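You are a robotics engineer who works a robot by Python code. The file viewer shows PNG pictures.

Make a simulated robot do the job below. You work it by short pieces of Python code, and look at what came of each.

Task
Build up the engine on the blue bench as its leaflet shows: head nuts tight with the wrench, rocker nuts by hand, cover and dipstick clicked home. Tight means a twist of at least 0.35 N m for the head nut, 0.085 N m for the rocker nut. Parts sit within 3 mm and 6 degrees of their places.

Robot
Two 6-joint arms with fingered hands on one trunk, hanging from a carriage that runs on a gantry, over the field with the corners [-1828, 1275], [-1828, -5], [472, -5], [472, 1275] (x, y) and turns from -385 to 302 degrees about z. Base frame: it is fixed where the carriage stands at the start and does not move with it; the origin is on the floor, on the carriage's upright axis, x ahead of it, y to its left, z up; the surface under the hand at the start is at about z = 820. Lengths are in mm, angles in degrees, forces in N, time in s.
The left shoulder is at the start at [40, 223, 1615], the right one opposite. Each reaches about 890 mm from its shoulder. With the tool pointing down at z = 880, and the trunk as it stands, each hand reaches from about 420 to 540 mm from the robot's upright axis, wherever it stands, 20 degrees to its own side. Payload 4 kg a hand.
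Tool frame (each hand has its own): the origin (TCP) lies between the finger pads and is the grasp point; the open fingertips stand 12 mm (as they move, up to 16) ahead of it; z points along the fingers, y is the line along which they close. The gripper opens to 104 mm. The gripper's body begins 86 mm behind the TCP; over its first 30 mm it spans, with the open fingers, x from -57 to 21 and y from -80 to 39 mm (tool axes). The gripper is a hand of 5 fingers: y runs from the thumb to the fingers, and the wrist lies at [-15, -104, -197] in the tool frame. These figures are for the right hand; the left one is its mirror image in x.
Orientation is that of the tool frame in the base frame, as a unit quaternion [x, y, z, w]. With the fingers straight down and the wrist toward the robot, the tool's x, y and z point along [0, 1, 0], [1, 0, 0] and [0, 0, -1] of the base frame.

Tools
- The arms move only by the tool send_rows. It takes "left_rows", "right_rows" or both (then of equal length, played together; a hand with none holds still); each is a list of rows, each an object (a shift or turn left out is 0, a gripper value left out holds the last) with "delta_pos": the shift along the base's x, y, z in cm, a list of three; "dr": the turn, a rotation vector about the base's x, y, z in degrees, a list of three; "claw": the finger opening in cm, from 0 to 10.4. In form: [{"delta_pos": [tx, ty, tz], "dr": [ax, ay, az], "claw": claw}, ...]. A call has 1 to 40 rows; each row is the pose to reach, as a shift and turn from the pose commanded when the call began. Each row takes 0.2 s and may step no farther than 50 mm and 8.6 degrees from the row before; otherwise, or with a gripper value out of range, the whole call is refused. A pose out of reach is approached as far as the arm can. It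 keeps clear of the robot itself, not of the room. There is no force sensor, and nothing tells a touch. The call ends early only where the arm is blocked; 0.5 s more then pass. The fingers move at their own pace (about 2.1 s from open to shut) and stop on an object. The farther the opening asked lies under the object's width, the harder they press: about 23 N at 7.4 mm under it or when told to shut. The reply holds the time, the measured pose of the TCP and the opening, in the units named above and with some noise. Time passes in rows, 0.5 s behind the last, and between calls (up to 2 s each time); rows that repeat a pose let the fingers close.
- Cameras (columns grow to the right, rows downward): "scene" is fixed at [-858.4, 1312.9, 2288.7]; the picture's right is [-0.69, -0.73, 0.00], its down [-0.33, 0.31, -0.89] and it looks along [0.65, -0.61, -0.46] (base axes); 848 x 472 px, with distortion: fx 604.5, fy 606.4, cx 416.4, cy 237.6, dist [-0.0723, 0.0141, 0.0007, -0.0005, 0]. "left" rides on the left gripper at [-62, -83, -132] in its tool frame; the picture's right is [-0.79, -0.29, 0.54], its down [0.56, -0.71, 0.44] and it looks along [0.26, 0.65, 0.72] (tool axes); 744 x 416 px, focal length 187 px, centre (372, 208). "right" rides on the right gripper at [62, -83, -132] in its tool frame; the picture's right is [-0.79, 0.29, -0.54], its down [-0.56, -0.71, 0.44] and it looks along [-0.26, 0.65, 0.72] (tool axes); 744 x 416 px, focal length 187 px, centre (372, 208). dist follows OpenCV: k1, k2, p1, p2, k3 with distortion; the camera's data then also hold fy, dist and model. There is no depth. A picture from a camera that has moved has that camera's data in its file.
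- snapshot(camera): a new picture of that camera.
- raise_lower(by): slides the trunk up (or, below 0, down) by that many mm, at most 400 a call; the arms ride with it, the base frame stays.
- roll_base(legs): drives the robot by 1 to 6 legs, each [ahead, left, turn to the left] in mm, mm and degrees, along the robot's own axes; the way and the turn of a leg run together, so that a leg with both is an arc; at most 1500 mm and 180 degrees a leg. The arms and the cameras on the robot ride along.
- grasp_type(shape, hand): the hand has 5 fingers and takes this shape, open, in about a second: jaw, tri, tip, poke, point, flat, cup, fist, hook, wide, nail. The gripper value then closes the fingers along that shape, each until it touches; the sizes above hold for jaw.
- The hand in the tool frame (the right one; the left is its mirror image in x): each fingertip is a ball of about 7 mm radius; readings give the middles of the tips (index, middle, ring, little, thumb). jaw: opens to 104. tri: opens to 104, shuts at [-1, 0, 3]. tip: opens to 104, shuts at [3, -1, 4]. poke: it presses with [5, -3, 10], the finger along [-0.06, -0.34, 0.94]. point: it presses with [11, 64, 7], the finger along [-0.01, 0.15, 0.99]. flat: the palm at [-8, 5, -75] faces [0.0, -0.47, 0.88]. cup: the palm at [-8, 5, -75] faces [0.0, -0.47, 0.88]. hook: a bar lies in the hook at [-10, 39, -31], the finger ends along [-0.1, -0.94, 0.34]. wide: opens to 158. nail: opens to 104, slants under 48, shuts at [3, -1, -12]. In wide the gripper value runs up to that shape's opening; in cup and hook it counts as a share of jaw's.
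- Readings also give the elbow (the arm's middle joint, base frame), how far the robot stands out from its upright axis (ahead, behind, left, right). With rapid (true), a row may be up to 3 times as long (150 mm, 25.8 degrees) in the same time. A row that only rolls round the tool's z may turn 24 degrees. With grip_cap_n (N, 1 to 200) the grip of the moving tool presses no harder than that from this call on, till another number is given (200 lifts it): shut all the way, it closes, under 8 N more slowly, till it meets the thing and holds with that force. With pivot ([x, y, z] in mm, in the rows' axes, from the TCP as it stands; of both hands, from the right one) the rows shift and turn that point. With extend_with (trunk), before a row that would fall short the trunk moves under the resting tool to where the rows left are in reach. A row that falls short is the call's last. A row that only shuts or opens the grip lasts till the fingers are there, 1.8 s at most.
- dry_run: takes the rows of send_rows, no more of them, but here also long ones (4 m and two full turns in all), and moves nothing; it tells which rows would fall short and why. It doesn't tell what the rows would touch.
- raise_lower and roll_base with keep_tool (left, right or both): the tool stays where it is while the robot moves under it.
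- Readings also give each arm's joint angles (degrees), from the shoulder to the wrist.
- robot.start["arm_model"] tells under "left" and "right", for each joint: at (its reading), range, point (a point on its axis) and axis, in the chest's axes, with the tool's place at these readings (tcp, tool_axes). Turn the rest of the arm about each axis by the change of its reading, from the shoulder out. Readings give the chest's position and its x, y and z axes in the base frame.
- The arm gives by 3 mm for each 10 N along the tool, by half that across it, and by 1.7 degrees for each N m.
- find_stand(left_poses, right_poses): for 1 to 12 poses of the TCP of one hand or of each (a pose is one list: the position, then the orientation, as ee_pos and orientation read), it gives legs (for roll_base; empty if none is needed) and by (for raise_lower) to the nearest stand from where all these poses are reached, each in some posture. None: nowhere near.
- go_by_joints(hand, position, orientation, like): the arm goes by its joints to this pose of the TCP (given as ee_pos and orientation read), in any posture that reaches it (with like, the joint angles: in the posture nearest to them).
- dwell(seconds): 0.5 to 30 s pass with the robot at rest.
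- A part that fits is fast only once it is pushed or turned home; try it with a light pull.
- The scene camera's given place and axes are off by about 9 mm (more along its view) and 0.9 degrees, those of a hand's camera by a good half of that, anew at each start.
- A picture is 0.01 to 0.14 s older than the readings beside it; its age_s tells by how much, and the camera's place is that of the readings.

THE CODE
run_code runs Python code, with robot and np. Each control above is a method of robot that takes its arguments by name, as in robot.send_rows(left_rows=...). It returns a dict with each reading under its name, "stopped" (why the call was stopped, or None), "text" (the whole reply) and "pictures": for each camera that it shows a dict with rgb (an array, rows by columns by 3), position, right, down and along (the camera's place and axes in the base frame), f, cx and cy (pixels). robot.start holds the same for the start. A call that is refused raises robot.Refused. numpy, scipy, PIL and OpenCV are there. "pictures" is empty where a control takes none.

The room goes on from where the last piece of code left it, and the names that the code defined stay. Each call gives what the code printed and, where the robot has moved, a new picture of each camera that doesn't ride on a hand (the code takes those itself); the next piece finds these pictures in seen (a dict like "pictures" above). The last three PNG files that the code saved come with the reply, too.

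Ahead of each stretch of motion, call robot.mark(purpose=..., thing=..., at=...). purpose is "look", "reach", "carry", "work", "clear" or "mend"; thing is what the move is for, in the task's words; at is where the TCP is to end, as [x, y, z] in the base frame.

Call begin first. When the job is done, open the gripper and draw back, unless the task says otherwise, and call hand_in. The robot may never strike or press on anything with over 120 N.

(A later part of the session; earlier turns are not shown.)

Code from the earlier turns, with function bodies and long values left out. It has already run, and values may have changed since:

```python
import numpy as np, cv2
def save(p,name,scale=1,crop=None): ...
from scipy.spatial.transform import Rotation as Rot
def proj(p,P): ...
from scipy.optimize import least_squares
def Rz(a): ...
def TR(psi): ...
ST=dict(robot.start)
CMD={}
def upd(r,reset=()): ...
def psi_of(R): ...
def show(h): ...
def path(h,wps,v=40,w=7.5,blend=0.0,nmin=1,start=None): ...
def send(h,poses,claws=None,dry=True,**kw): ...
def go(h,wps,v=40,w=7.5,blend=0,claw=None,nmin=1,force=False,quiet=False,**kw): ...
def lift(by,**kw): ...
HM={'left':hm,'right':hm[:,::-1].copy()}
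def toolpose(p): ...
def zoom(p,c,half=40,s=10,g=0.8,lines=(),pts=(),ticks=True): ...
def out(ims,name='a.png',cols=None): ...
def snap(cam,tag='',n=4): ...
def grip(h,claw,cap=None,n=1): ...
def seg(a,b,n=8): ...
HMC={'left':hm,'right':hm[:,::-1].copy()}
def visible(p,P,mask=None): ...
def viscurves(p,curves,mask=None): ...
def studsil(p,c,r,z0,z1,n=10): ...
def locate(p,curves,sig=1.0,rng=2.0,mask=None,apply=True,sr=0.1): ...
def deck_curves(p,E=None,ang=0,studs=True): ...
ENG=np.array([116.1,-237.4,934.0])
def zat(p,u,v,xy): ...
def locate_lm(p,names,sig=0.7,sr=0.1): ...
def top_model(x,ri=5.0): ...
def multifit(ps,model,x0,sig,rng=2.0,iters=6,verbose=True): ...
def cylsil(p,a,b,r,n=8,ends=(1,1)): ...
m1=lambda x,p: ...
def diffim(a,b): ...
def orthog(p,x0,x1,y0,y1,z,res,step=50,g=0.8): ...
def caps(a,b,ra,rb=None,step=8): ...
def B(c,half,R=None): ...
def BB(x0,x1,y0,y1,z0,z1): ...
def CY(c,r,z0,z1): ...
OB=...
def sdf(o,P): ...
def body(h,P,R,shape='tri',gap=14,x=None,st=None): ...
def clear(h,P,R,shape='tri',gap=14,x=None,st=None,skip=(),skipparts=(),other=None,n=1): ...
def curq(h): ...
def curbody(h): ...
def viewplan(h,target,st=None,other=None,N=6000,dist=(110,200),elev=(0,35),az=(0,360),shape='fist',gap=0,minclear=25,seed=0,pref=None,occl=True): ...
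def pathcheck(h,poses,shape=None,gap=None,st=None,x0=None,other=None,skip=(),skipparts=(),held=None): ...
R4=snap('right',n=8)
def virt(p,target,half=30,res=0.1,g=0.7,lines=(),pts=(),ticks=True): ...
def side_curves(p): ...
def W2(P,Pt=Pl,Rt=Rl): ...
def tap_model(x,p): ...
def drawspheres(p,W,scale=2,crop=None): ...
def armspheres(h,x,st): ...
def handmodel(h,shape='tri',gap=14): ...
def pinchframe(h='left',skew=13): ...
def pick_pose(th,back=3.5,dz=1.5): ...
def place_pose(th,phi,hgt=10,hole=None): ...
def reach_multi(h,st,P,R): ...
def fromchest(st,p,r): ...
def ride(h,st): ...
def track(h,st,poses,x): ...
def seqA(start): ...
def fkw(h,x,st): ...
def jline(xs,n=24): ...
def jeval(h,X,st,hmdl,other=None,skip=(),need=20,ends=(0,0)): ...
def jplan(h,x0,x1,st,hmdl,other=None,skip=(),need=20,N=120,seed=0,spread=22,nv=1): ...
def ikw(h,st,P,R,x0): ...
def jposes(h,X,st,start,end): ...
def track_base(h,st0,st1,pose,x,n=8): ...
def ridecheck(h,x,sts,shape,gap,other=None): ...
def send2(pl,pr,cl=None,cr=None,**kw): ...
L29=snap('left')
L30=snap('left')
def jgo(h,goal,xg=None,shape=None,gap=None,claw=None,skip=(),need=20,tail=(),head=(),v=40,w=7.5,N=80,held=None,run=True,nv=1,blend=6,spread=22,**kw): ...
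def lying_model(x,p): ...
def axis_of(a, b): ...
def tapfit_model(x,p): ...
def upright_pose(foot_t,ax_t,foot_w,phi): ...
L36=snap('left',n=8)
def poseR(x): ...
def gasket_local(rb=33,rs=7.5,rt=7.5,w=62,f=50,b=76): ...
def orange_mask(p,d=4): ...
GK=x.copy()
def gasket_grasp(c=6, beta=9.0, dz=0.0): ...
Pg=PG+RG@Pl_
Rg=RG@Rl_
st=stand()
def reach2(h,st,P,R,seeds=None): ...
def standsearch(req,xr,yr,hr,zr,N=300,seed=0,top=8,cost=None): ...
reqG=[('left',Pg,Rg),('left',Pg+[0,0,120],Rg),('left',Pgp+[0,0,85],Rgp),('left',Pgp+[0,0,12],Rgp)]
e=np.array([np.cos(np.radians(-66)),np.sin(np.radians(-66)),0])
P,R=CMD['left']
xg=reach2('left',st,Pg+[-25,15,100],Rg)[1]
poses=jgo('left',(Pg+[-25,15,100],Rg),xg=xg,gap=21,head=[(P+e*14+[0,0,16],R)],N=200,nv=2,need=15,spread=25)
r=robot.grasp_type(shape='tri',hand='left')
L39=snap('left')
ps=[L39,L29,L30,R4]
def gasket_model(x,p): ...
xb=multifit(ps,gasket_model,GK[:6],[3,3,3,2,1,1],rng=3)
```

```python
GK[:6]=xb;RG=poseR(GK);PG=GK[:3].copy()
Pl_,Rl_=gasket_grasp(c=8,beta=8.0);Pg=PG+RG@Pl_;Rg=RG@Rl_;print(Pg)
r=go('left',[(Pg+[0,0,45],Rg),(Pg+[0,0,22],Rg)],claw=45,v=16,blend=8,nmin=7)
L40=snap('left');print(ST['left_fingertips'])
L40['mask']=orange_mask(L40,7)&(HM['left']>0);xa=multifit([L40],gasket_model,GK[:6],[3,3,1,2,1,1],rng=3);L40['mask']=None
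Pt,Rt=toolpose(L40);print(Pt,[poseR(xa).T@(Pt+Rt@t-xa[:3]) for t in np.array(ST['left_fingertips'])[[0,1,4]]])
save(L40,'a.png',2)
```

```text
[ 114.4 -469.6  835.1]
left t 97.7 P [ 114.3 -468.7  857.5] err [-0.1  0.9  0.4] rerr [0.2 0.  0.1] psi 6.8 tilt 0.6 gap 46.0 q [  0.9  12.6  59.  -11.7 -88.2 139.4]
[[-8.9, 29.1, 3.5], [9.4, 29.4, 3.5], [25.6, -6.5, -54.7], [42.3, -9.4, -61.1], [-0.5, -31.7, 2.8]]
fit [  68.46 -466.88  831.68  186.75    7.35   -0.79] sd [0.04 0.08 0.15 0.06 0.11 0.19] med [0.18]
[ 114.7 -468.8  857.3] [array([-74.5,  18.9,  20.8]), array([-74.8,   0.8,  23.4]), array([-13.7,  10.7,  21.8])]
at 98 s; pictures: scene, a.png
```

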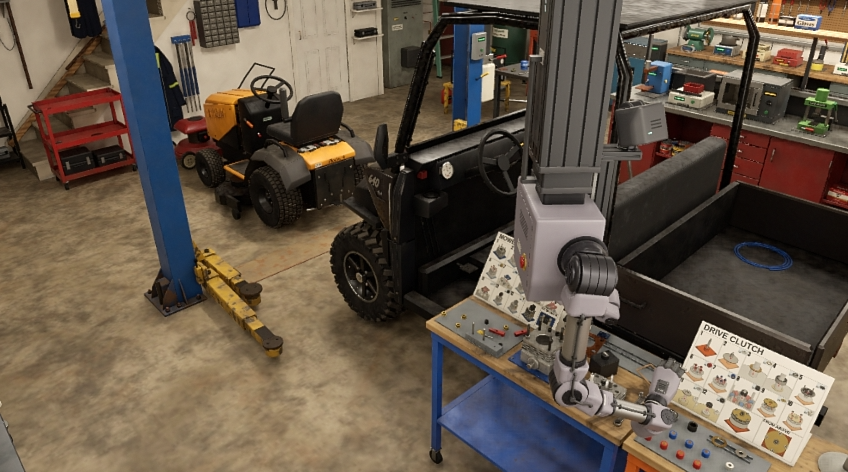

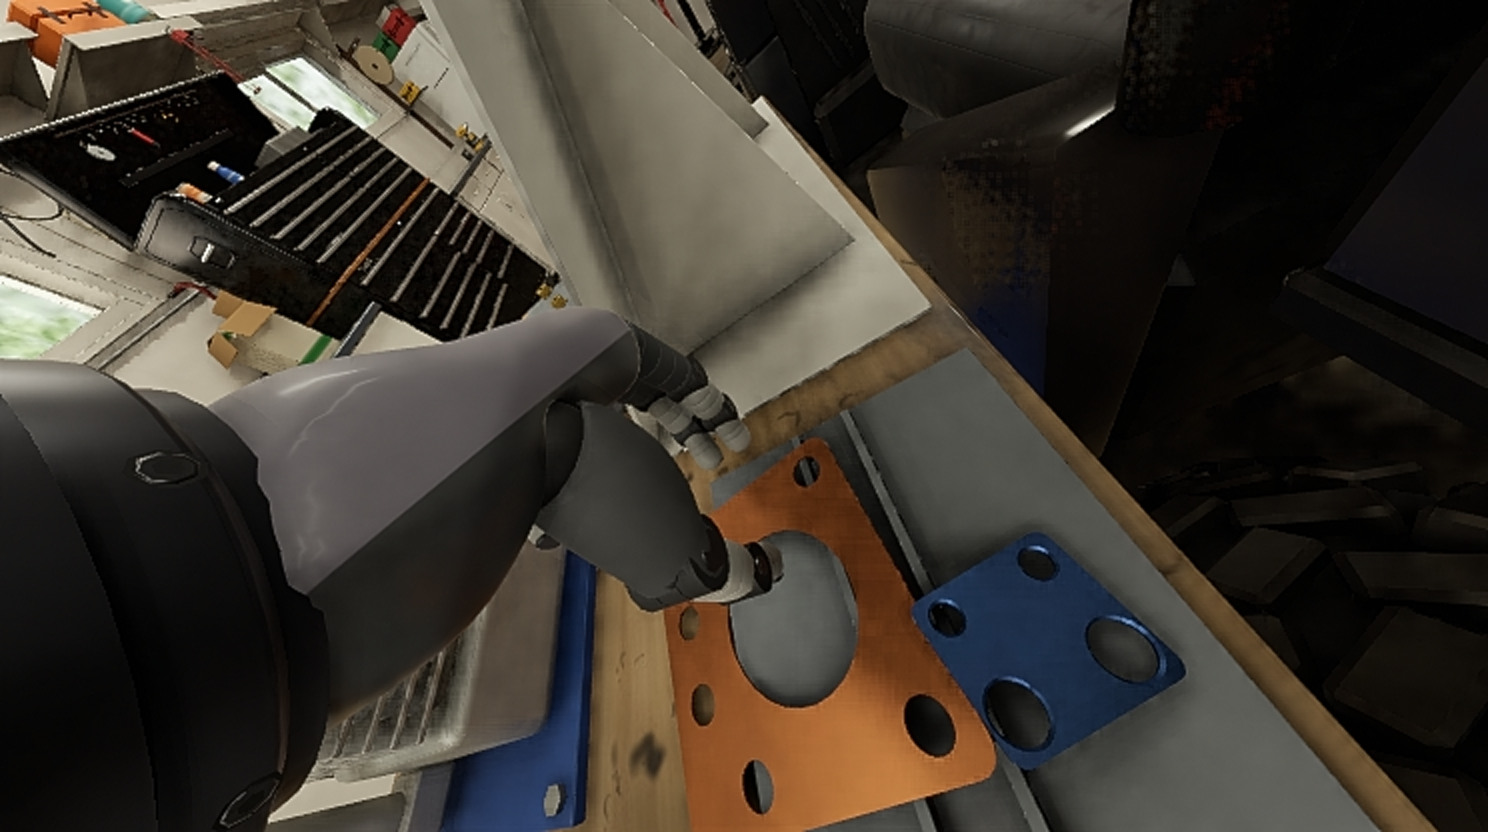

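```python
r=go('left',[(Pg+Rg@np.array([0,2.2,0])+[0,0,-0.6],Rg)],v=8)
L41=snap('left');Pt,Rt=toolpose(L41);print(Pt,ST['left_fingertips'])
L41['mask']=orange_mask(L41,7)&(HM['left']>0);xa=multifit([L41],gasket_model,GK[:6],[3,3,1,2,1,1],rng=3);L41['mask']=None
print([poseR(xa).T@(Pt+Rt@t-xa[:3]) for t in np.array(ST['left_fingertips'])[[0,1,4]]])
```

```text
left t 99.0 P [ 116.3 -470.4  838.7] err [-0.3 -1.   4.2] rerr [ 0.1  0.1 -0. ] psi 6.6 tilt 0.5 gap 45.4 q [  3.3  12.1  51.6 -12.5 -83.1 140.3]
[ 116.2 -469.   837.8] [[-8.5, 29.9, 3.9], [9.4, 29.4, 3.5], [25.6, -6.5, -54.7], [42.3, -9.4, -61.1], [1.2, -31.1, 3.2]]
fit [  67.82 -466.08  831.88  186.76    7.37   -0.93] sd [0.05 0.09 0.19 0.08 0.12 0.22] med [0.19]
[array([-77.6,  17.2,   0.9]), array([-77.1,  -0.5,   3.8]), array([-16.6,   7.6,   2.1])]
at 99 s; pictures: scene
```

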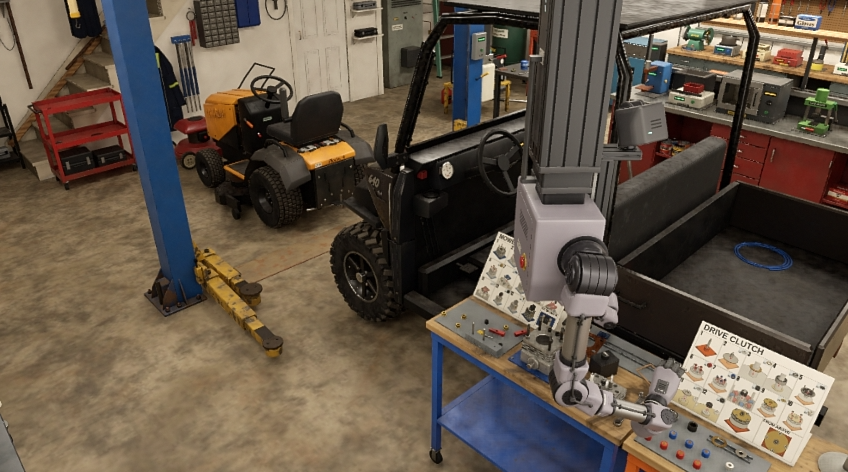

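```python
P,R=CMD['left'];R2_=Rz(-9)@R
P2=P+RG@np.array([0.5,4.5,0]);P2[2]=837.0
r=go('left',[(np.r_[(P[:2]+P2[:2])/2,839],Rz(-4.5)@R),(P2,R2_)],v=4,w=3,blend=2)
r=grip('left',0,10,n=2);show('left')
L42=snap('left');Pt,Rt=toolpose(L42);print(Pt)
L42['mask']=orange_mask(L42,7)&(HM['left']>0);xa=multifit([L42],gasket_model,xa,[3,3,2,2,2,2],rng=4);L42['mask']=None
print([poseR(xa).T@(Pt+Rt@t-xa[:3]) for t in np.array(ST['left_fingertips'])[[0,1,4]]])
save(L42,'a.png',3,(280,170,620,416))
```

```text
left t 100.2 P [ 116.4 -473.3  837.3] err [-0.2  0.6  0.3] rerr [ 0.   0.3 -0.1] psi -2.4 tilt 0.4 gap 45.3 q [  0.6  11.7  54.4 -16.7 -79.5 134.3]
gap 34.3 tips [[-8.5, 29.9, 3.9], [9.8, 19.7, 4.0], [0.9, -26.3, 3.0]] t 101.1
left t 101.1 P [ 116.9 -474.   838.6] err [ 0.3 -0.1  1.6] rerr [-0.1  0.4 -0.1] psi -2.4 tilt 0.3 gap 34.3 q [  0.5  11.7  54.7 -16.6 -79.5 134.3]
[ 116.6 -473.1  837.7]
fit [  68.15 -466.44  831.34  186.76    7.21   -0.78] sd [0.04 0.07 0.18 0.06 0.11 0.2 ] med [0.19]
[array([-75.4,  25.5,  -0. ]), array([-68.3,   6. ,   2.4]), array([-21.4,   7.5,   2.9])]
at 101 s; pictures: scene, a.png
```

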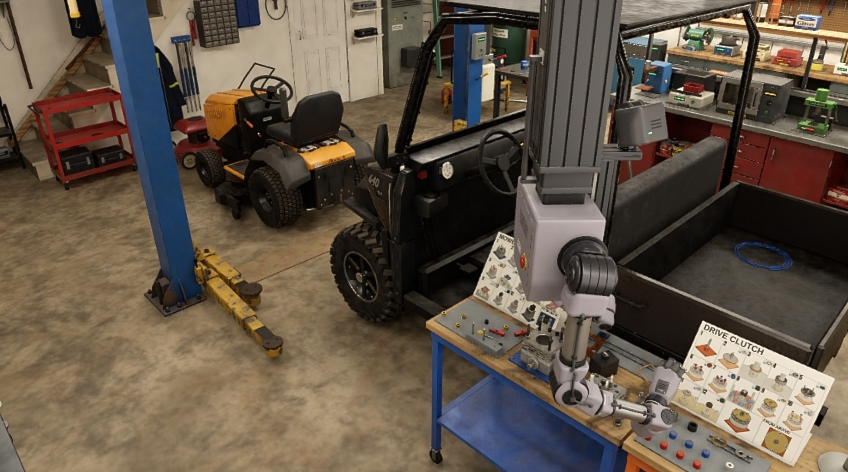

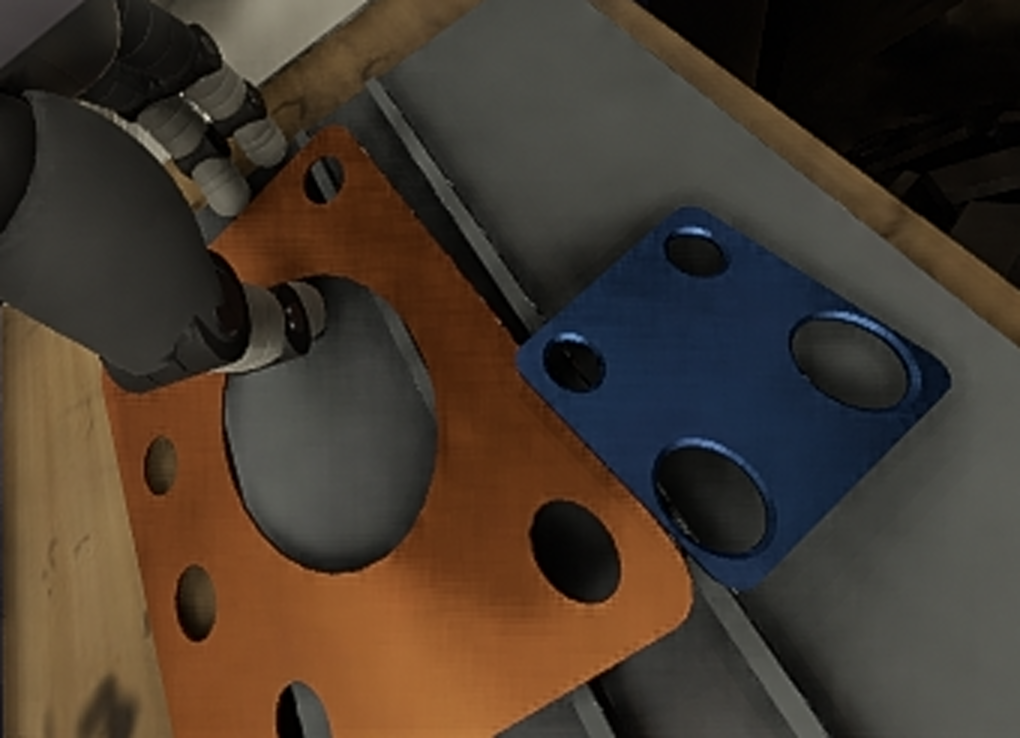

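```python
P,R=CMD['left']
r=send('left',[(P+[0,0.8,1.8],R)]*4,[0]*4,grip_cap_n=10);show('left');print(ST['left_fingertips'])
def gfit(p,x0,sig=(3,3,3,3,3,3),rng=4):
    p['mask']=orange_mask(p,7)&(HMC[p['cam']]>0);x=multifit([p],gasket_model,x0,sig,rng=rng);p['mask']=None;return x
L43=snap('left');Pt,Rt=toolpose(L43);print(Pt);xa=gfit(L43,xa)
print([poseR(xa).T@(Pt+Rt@t-xa[:3]) for t in np.array(ST['left_fingertips'])[[0,1,4]]])
save(L43,'a.png',3,(280,170,620,416))
```

```text
left t 102.4 P [ 116.9 -473.8  840. ] err [ 0.3 -0.7  1.2] rerr [ 0.1  0.4 -0.3] psi -2.6 tilt 0.5 gap 28.3 q [  0.2  11.7  55.3 -16.7 -80.  134.2]
[[-7.5, 22.5, 3.3], [9.9, 16.8, 3.6], [26.1, -6.9, -61.1], [42.1, -9.1, -67.6], [-0.1, -19.8, 1.6]]
[ 117.1 -472.1  840. ]
fit [  68.61 -466.95  832.36  187.12    7.42   -0.93] sd [0.03 0.07 0.16 0.06 0.1  0.16] med [0.22]
[array([-68.3,  22.7,   2.4]), array([-65.6,   4.7,   4.5]), array([-27.8,   8.6,   5.5])]
at 102 s; pictures: scene, a.png
```

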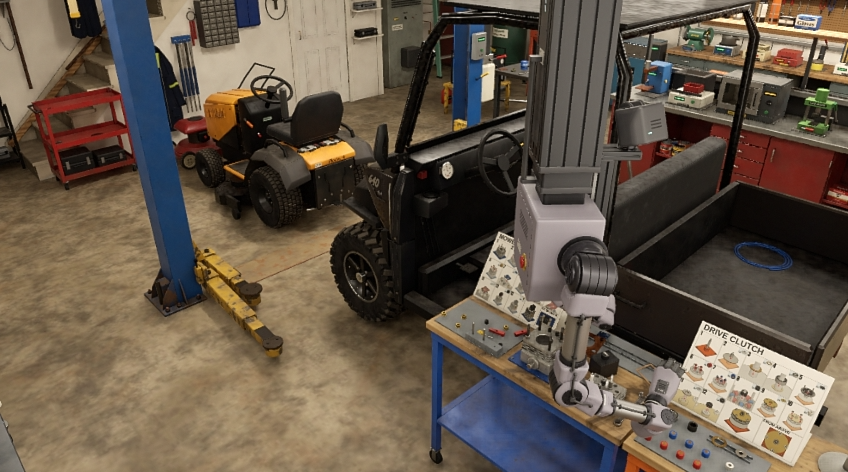

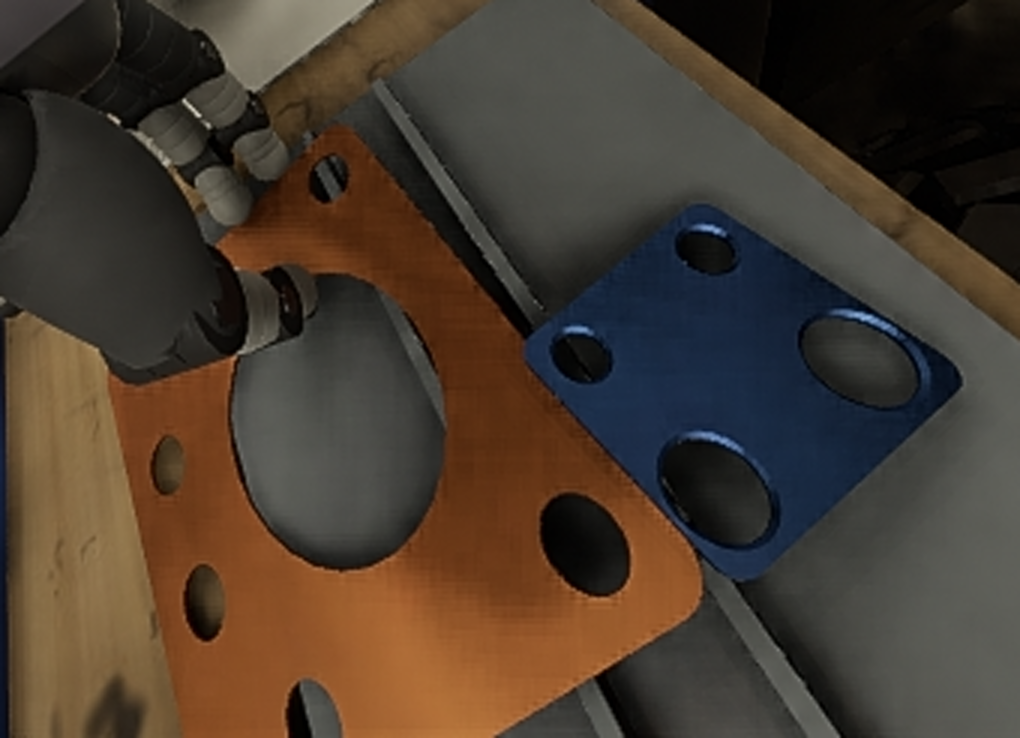

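```python
robot.mark(purpose='carry',thing='head gasket',at=[69,-245,950])
P,R=CMD['left']
r=go('left',[(P+[-1,11,1.2],R)],v=3);print(ST['left_fingertips'])
L44=snap('left');Pt,Rt=toolpose(L44);print(Pt);x0=xa.copy();x0[1]+=9;xa=gfit(L44,x0,sig=(5,8,3,8,3,3),rng=8);xa=gfit(L44,xa)
print([poseR(xa).T@(Pt+Rt@t-xa[:3]) for t in np.array(ST['left_fingertips'])[[0,1,4]]])
save(L44,'a.png',3,(280,170,620,416))
```

```text
left t 103.9 P [ 116.8 -462.1  840.1] err [ 1.2 -0.   0.1] rerr [-0.2  0.3 -0.1] psi -2.4 tilt 0.2 gap 22.2 q [ -1.6  11.1  58.  -17.  -81.  134.7]
[[-6.8, 20.5, 3.4], [10.4, 14.7, 3.6], [27.3, -5.6, -65.6], [43.1, -8.0, -69.0], [-0.8, -13.1, 0.7]]
[ 117.1 -460.3  840.6]
fit [  68.83 -462.28  831.83  191.35    6.93   -1.3 ] sd [0.03 0.06 0.13 0.06 0.1  0.16] med [0.22]
fit [  68.83 -462.28  831.85  191.36    6.95   -1.32] sd [0.03 0.06 0.13 0.06 0.1  0.16] med [0.21]
[array([-65.9,  19.6,   4.4]), array([-64.3,   1.6,   6.5]), array([-34.6,   6.2,   8.2])]
at 104 s; pictures: scene, a.png
```

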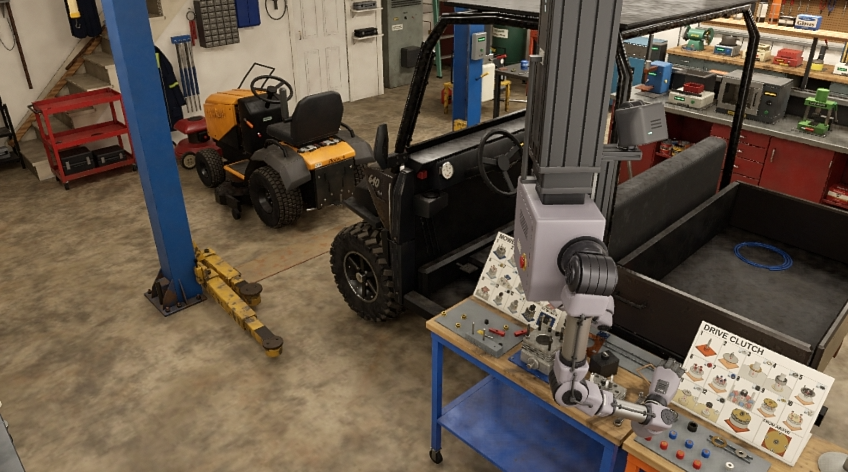

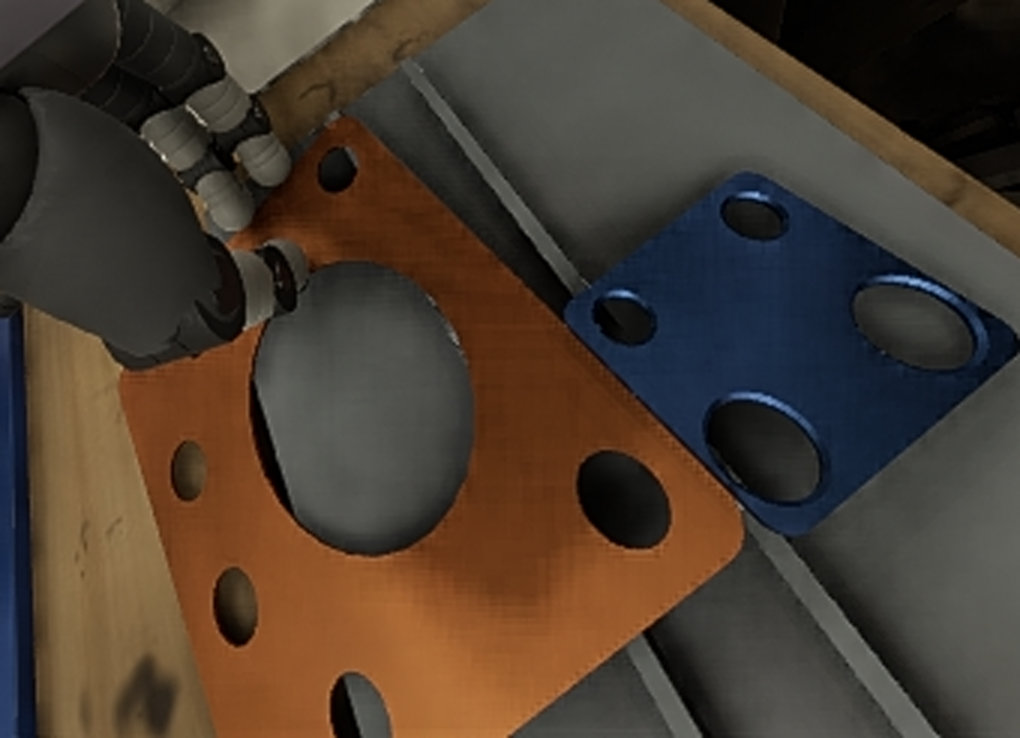

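```python
robot.mark(purpose='mend',thing='head gasket',at=[115,-448,835])
P,R=CMD['left']
r=grip('left',42,10)
r=go('left',[(P+[0,0,15],R),(P+[-14,8,38],TR(11.4))],v=16,blend=5)
r=robot.grasp_type(shape='nail',hand='left');upd(r);print(ST['left_fingertips'],ST['left_finger_gap'])
L45=snap('left');xa=gfit(L45,xa,rng=5);xa=gfit(L45,xa,sig=(3,3,.3,2,1,1))
GK[:6]=xa;RG=poseR(GK);PG=GK[:3].copy()
X=PG+RG@np.array([-47,-4,0]);R=TR(GK[3]-180)
r=go('left',[(np.r_[X[:2],858]-R@np.array([-3.5,-1,0]),R)],claw=42,v=10,nmin=8);print(ST['left_fingertips'])
L46=snap('left');Pt,Rt=toolpose(L46);print(Pt);xa=gfit(L46,xa,sig=(3,3,.5,2,1,1))
print([poseR(xa).T@(Pt+Rt@t-xa[:3]) for t in np.array(ST['left_fingertips'])[[0,4]]])
save(L46,'a.png',3,(280,170,700,416))
```

```text
gap 41.4 tips [[-7.4, 28.2, 3.5], [9.9, 27.4, 3.8], [0.4, -28.1, 2.2]] t 104.9
left t 106.2 P [ 102.8 -454.   877.5] err [ 1.2  0.1 -0.5] rerr [-0.1  0.2 -0.2] psi 11.2 tilt 0.3 gap 41.9 q [ -1.8  11.7  67.3 -10.4 -95.  143.2]
[[-10.9, 57.4, 3.0], [10.4, -3.5, -43.6], [26.3, -8.2, -56.6], [42.1, -10.1, -62.5], [-0.3, -59.2, 1.5]] 93.6
fit [  68.56 -463.84  832.03  191.23    6.95   -1.1 ] sd [0.04 0.07 0.17 0.06 0.16 0.21] med [0.2]
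fit [  68.56 -463.83  832.07  191.22    6.91   -1.  ] sd [0.04 0.07 0.15 0.06 0.15 0.2 ] med [0.19]
left t 109.1 P [ 115.2 -445.9  856.3] err [ 1.   1.4 -1.7] rerr [-0.1  0.2 -0.1] psi 11.1 tilt 0.3 gap 41.3 q [ -2.1  11.7  63.3 -10.3 -90.7 143.9]
[[-8.3, 27.2, -12.0], [9.7, -3.8, -47.2], [25.7, -7.2, -54.9], [42.1, -10.1, -62.5], [-1.0, -29.2, -13.3]]
[ 115.7 -446.2  856.5]
fit [  68.91 -463.46  830.99  191.16    7.1    -1.32] sd [0.04 0.05 0.13 0.06 0.12 0.19] med [0.22]
[array([-75.6,   5.1,  38.8]), array([-19.2,  -2.1,  40. ])]
at 109 s; pictures: scene, a.png
```

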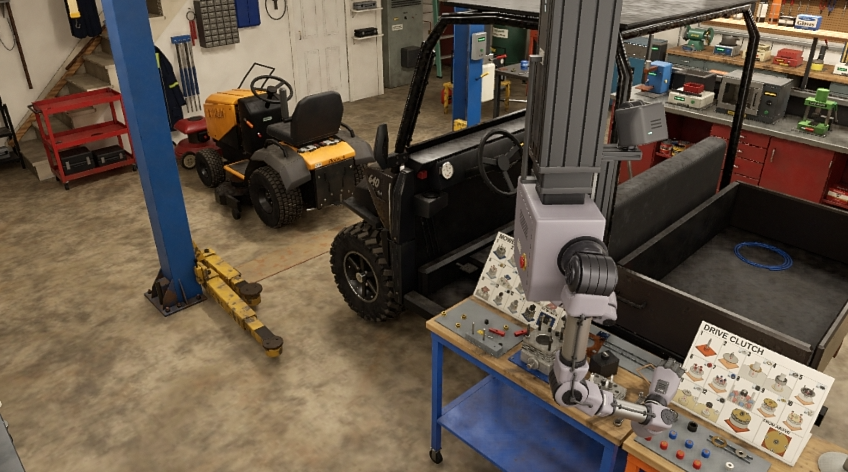

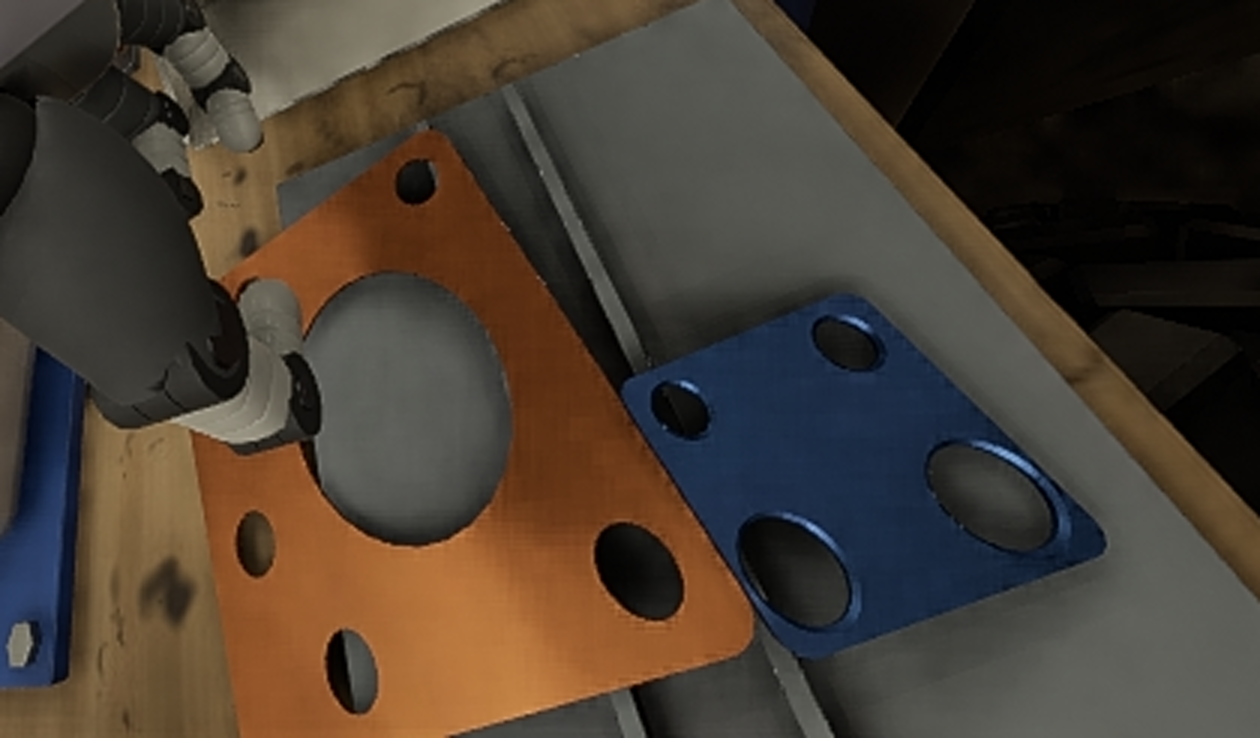

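```python
P,R=CMD['left']
P1=P+RG@np.array([0,-5.0,0]);P1[2]=818.5
r=go('left',[(np.r_[P1[:2],840],R),(P1,R)],v=9,blend=4);print(ST['left_fingertips'])
L47=snap('left');Pt,Rt=toolpose(L47);print(Pt);xa=gfit(L47,xa,sig=(3,3,.5,2,1,1))
print([poseR(xa).T@(Pt+Rt@t-xa[:3]) for t in np.array(ST['left_fingertips'])[[0,4]]])
save(L47,'a.png',4,(280,170,600,416))
```

```text
left t 110.8 P [ 113.6 -444.1  820.4] err [ 0.4 -1.7  1.9] rerr [-0.3  0.2 -0.1] psi 11.1 tilt 0.3 gap 42.0 q [  2.4  10.1  49.9 -12.4 -81.9 146. ]
[[-7.9, 27.0, -12.9], [9.7, -3.8, -47.2], [26.2, -8.3, -55.7], [41.5, -10.3, -61.2], [-0.1, -28.3, -14.0]]
[ 112.5 -442.4  819.2]
fit [  66.95 -462.96  830.56  191.28    6.94   -1.21] sd [0.04 0.04 0.1  0.06 0.09 0.17] med [0.2]
[array([-75.7,  -3.2,   3.5]), array([-20.4, -10.9,   4.6])]
at 111 s; pictures: scene, a.png
```

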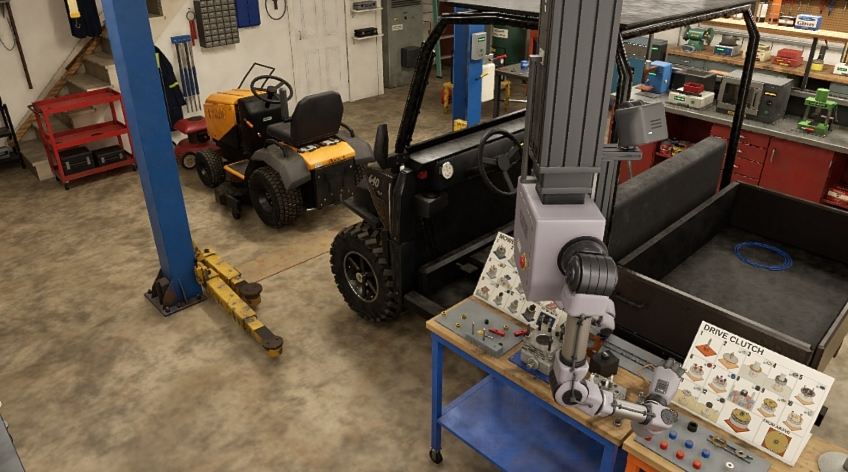

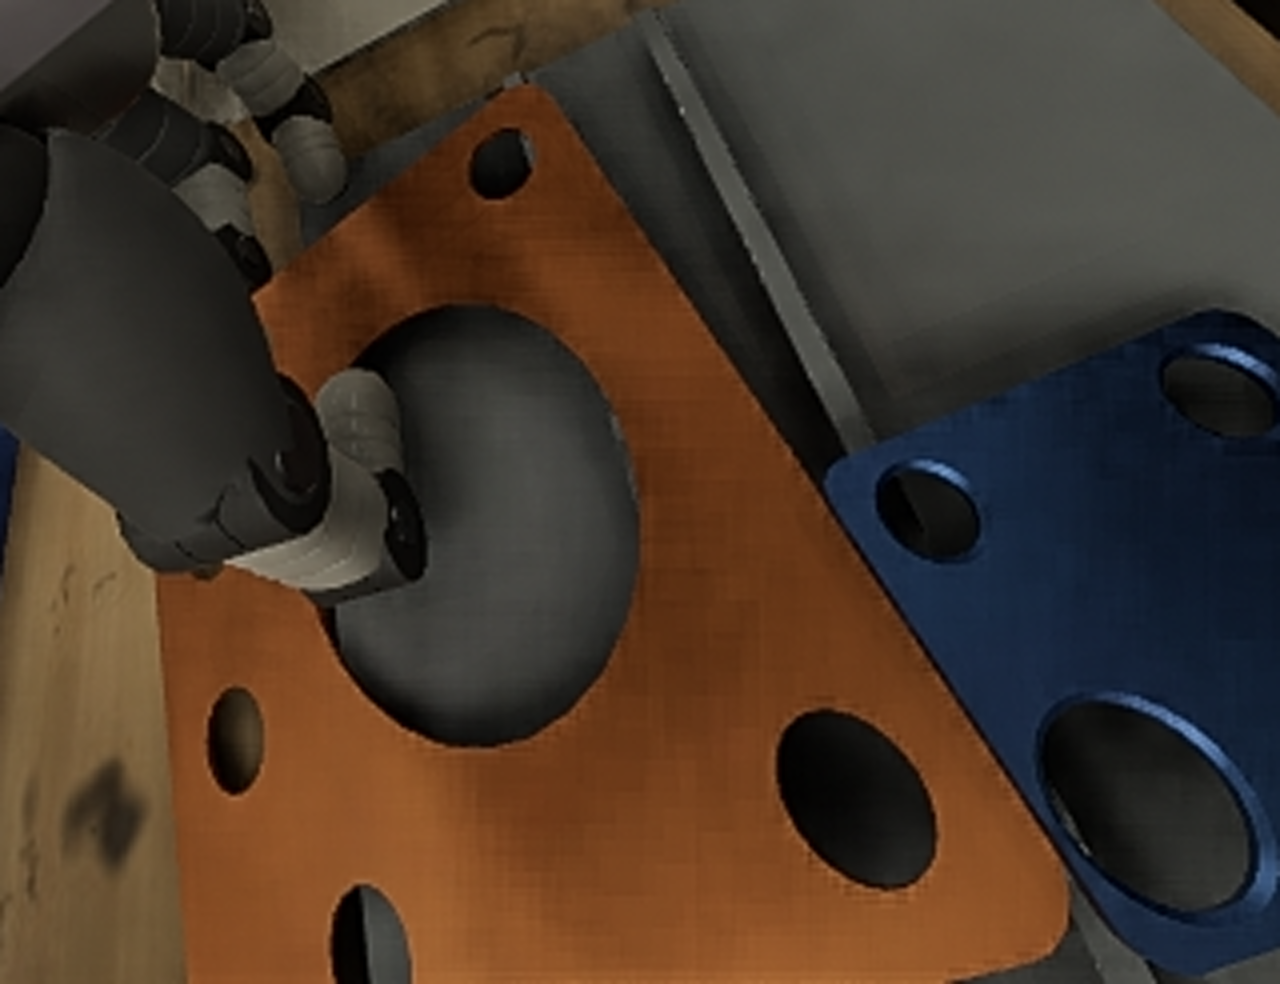

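```python
r=grip('left',0,10,n=3);show('left')
L48=snap('left');Pt,Rt=toolpose(L48);print(Pt);xa=gfit(L48,xa,sig=(3,3,2,3,3,3))
print([poseR(xa).T@(Pt+Rt@t-xa[:3]) for t in np.array(ST['left_fingertips'])[[0,4]]])
save(L48,'a.png',4,(280,170,600,416))
```

```text
gap 29.9 tips [[-6.8, 16.7, -11.8], [9.7, -3.8, -47.2], [-0.2, -26.3, -13.4]] t 111.9
left t 111.9 P [ 115.4 -444.3  820.9] err [ 2.2 -1.9  2.4] rerr [-0.3  0.2 -0.1] psi 11.1 tilt 0.3 gap 29.9 q [  2.3  10.2  50.  -12.3 -81.9 146. ]
[ 114.5 -442.6  821.8]
fit [  65.88 -462.39  832.94  191.04    6.93   -1.28] sd [0.04 0.04 0.1  0.06 0.1  0.18] med [0.2]
[array([-68.2,  -3.3,   2.5]), array([-25.1,  -9.6,   4.1])]
at 112 s; pictures: scene, a.png
```

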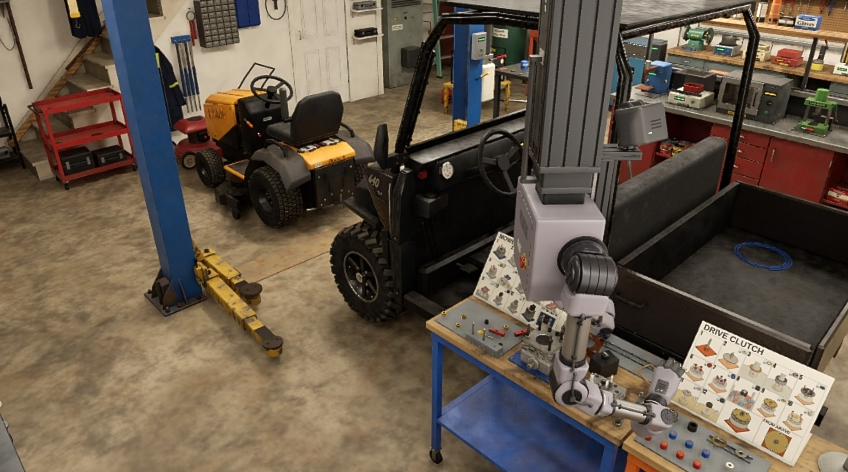

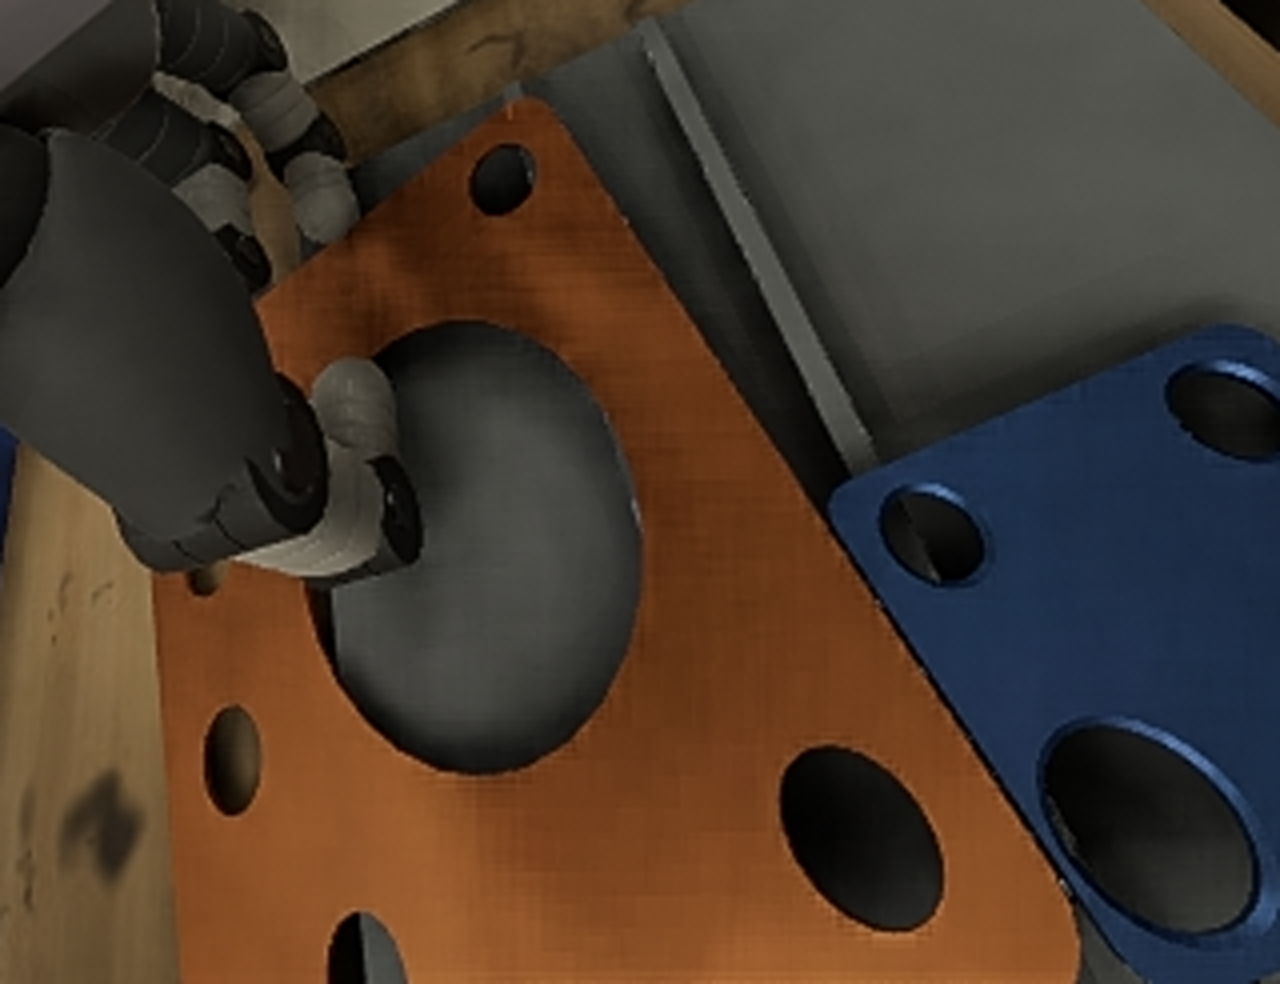

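```python
robot.mark(purpose='carry',thing='head gasket',at=[69,-245,965])
P,R=CMD['left']
r=go('left',[(P+[0,2,3],R),(P+[-1,9,5],R),(P+[-1,11,16],R)],v=4,blend=2);print(ST['left_fingertips'])
L49=snap('left');Pt,Rt=toolpose(L49);print(Pt)
def g2tool(x,Pt,Rt): return Rt.T@(x[:3]-Pt),Rt.T@poseR(x)
def tool2g(p,Rl,Pt,Rt):
    e=Rot.from_matrix(Rt@Rl).as_euler('ZXY',degrees=True);return np.r_[Pt+Rt@p,e]
gt=g2tool(xa,*toolpose(L48));x0=tool2g(*gt,Pt,Rt);print(x0)
xa=gfit(L49,x0,sig=(5,5,8,5,8,8),rng=8);xa=gfit(L49,xa,sig=(3,3,3,3,3,3))
print([poseR(xa).T@(Pt+Rt@t-xa[:3]) for t in np.array(ST['left_fingertips'])[[0,4]]])
out([zoom(L49,(440,290),125,4,lines=[c for c,_ in gasket_model(xa,L49)])])
```

```text
left t 113.9 P [ 113.5 -430.9  834.5] err [1.3 0.5 0. ] rerr [ 0.   0.  -0.2] psi 11.0 tilt 0.0 gap 21.3 q [ -1.4   9.8  57.9 -12.3 -86.6 145.7]
[[-6.8, 15.5, -11.8], [10.2, -4.6, -52.6], [26.9, -6.5, -60.2], [41.3, -8.8, -66.7], [0.3, -22.1, -13.3]]
[ 111.9 -429.6  833.7]
[  63.3 -449.5  844.6 -168.9    6.6   -1. ]
fit [  63.89 -449.69  842.74 -166.53    4.56  -14.56] sd [0.06 0.11 0.21 0.14 0.22 0.29] med [1.11]
fit [  63.77 -449.67  842.83 -166.57    4.49  -14.4 ] sd [0.08 0.1  0.21 0.13 0.23 0.29] med [0.69]
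[array([-63.9,  -0.7,  19.3]), array([-27.3,  -9.1,  12.1])]
at 114 s; pictures: scene, a.png
```

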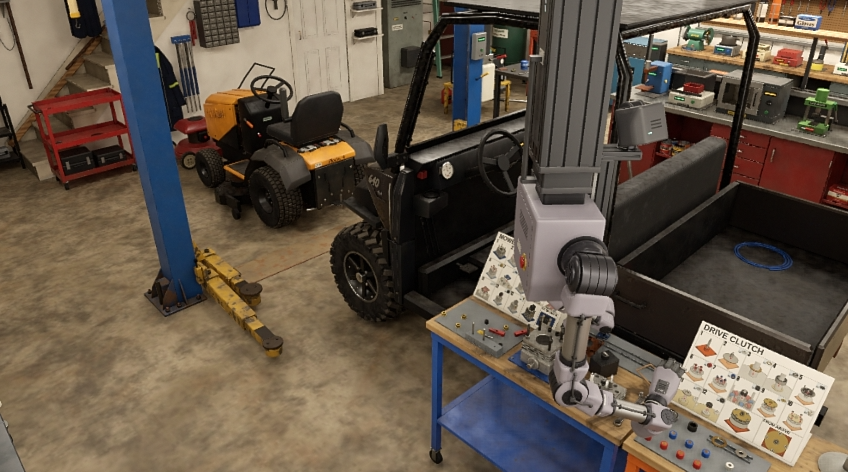

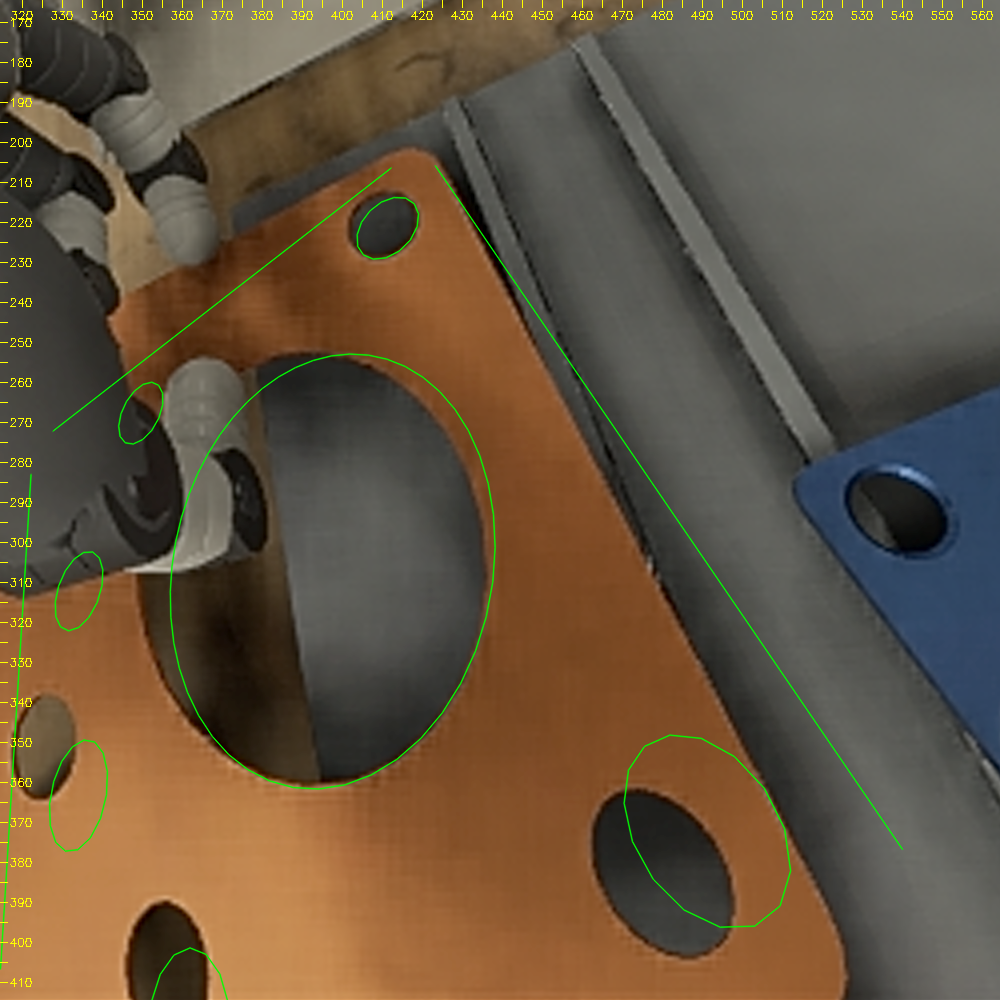

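```python
def pnp(p,pts,uvs,x0):
    s=least_squares(lambda x:(proj(p,x[:3]+np.array(pts,float)@poseR(x).T)-np.array(uvs)).ravel(),x0);print('pnp',s.x,np.abs(s.fun).max().round(1));return s.x
xa=pnp(L49,[(-48,36,0),(48,36,0),(17,-57,0),(48,-36,0),(0,0,0)],[(410.3,221),(479.7,381.5),(325.5,351),(356,405),(392,302)],x0)
xa=gfit(L49,xa,sig=(3,3,3,3,3,3),rng=3)
print([poseR(xa).T@(Pt+Rt@t-xa[:3]) for t in np.array(ST['left_fingertips'])[[0,4]]])
print([xa[:3]+poseR(xa)@np.array(c) for c in [(62,51,0),(-62,51,0),(62,-75,0),(-62,-75,0)]])
out([zoom(L49,(440,290),125,4,lines=[c for c,_ in gasket_model(xa,L49)])])
```

```text
pnp [  64.  -444.5  838.  -174.8   -5.3    3. ] 3.3
fit [  64.3  -444.67  840.32 -174.15   -2.57    0.33] sd [0.04 0.05 0.1  0.06 0.12 0.2 ] med [0.2]
[array([-65. ,  -5. ,   4.6]), array([-26.9,  -8.7,   6.1])]
[array([   7.8, -501.7,  837.7]), array([ 131.2, -489.1,  838.4]), array([  -5. , -376.4,  843.3]), array([ 118.3, -363.8,  844. ])]
at 114 s; pictures: a.png
```

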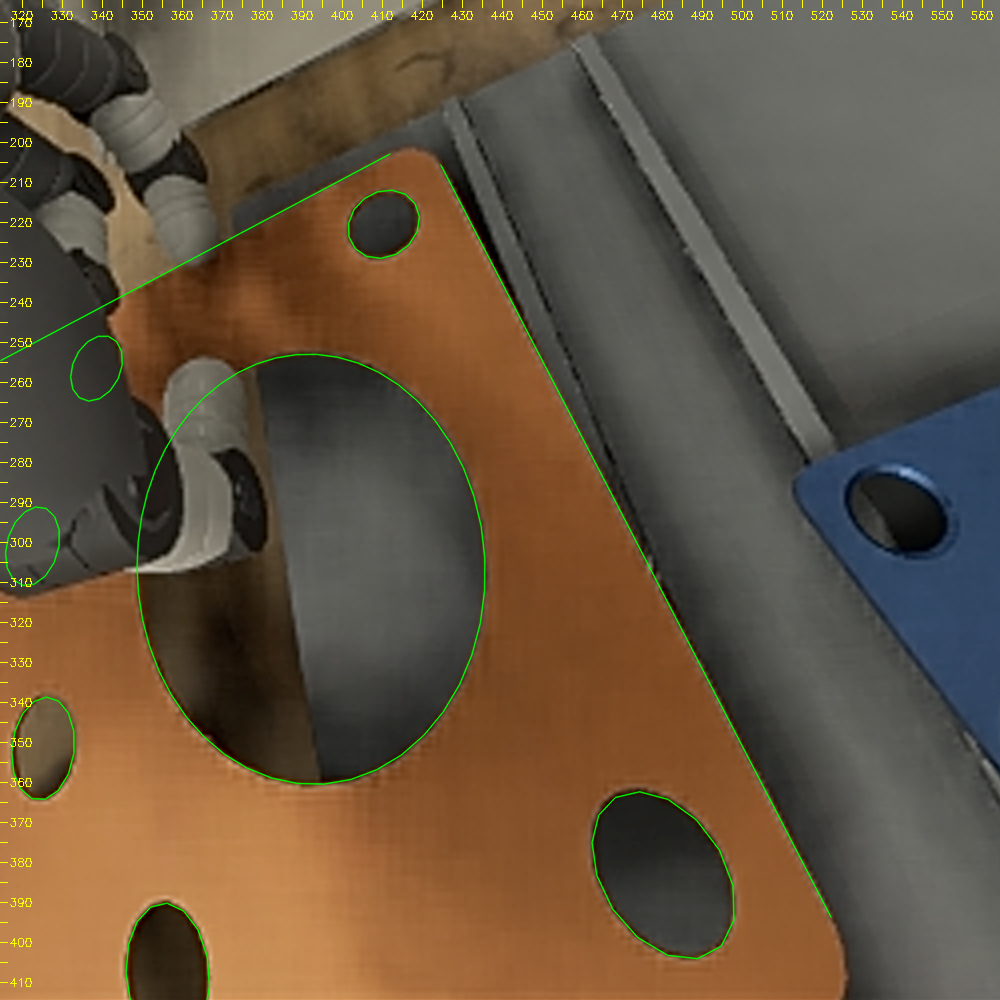

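```python
gt=g2tool(xa,Pt,Rt)
r=lift(68)
CMD['left']=(CMD['left'][0],TR(psi_of(CMD['left'][1])))
L50=snap('left');Pt,Rt=toolpose(L50);print(Pt,ST['left_fingertips']);x0=tool2g(*gt,Pt,Rt);print(x0)
xa=gfit(L50,x0,sig=(5,5,5,5,5,5),rng=5);gt=g2tool(xa,Pt,Rt)
out([zoom(L50,(440,290),125,4,lines=[c for c,_ in gasket_model(xa,L50)])])
def pose_for(gt,Pw,Rw): R=Rw@gt[1].T;return np.array(Pw,float)-R@gt[0],R
gg=np.array([(x,y,0) for x in np.linspace(-62,62,9) for y in np.linspace(-75,51,9)]);heldG=np.c_[gt[0]+gg@gt[1].T,np.full(len(gg),3.)]
Ph,Rh=pose_for(gt,ENG+[0,0,70],np.eye(3));print(Ph,psi_of(Rh),Rh[:,2]*100)
P,R=CMD['left']
wps=[(P+[0,0,95],R),((75,-400,1025),TR(-40)),((50,-330,1025),TR(-110)),(Ph+[0,0,18],Rh),(Ph,Rh)]
poses=path('left',wps,v=32,w=7,blend=20)
print(pathcheck('left',poses,'tip',30,held=heldG,other=curbody('right')))
```

```text
stand [ -54.3   44.2 -132.9 1611.3]
[ 112.5 -429.2  901.8] [[-6.8, 15.5, -11.8], [10.2, -4.6, -52.6], [26.9, -6.5, -60.2], [41.3, -8.8, -66.7], [0.3, -22.1, -13.3]]
[  64.9 -444.2  908.5 -174.2   -2.7    0.2]
fit [  65.08 -444.19  908.18 -174.16   -2.84   -0.14] sd [0.05 0.05 0.1  0.06 0.12 0.21] med [0.25]
[  67.4 -247.1  997.2] -174.7555437169325 [ -0.1   4.7 -99.9]
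{'margin': 11.2, 'clear': (5.0, 'studFL', 'held', 30), 'jump': 11, 'n': 31, 'x': array([-51. ,  24.4, 115.7,  51.4, -36.3, -52.6])}
at 115 s; pictures: scene, a.png
```

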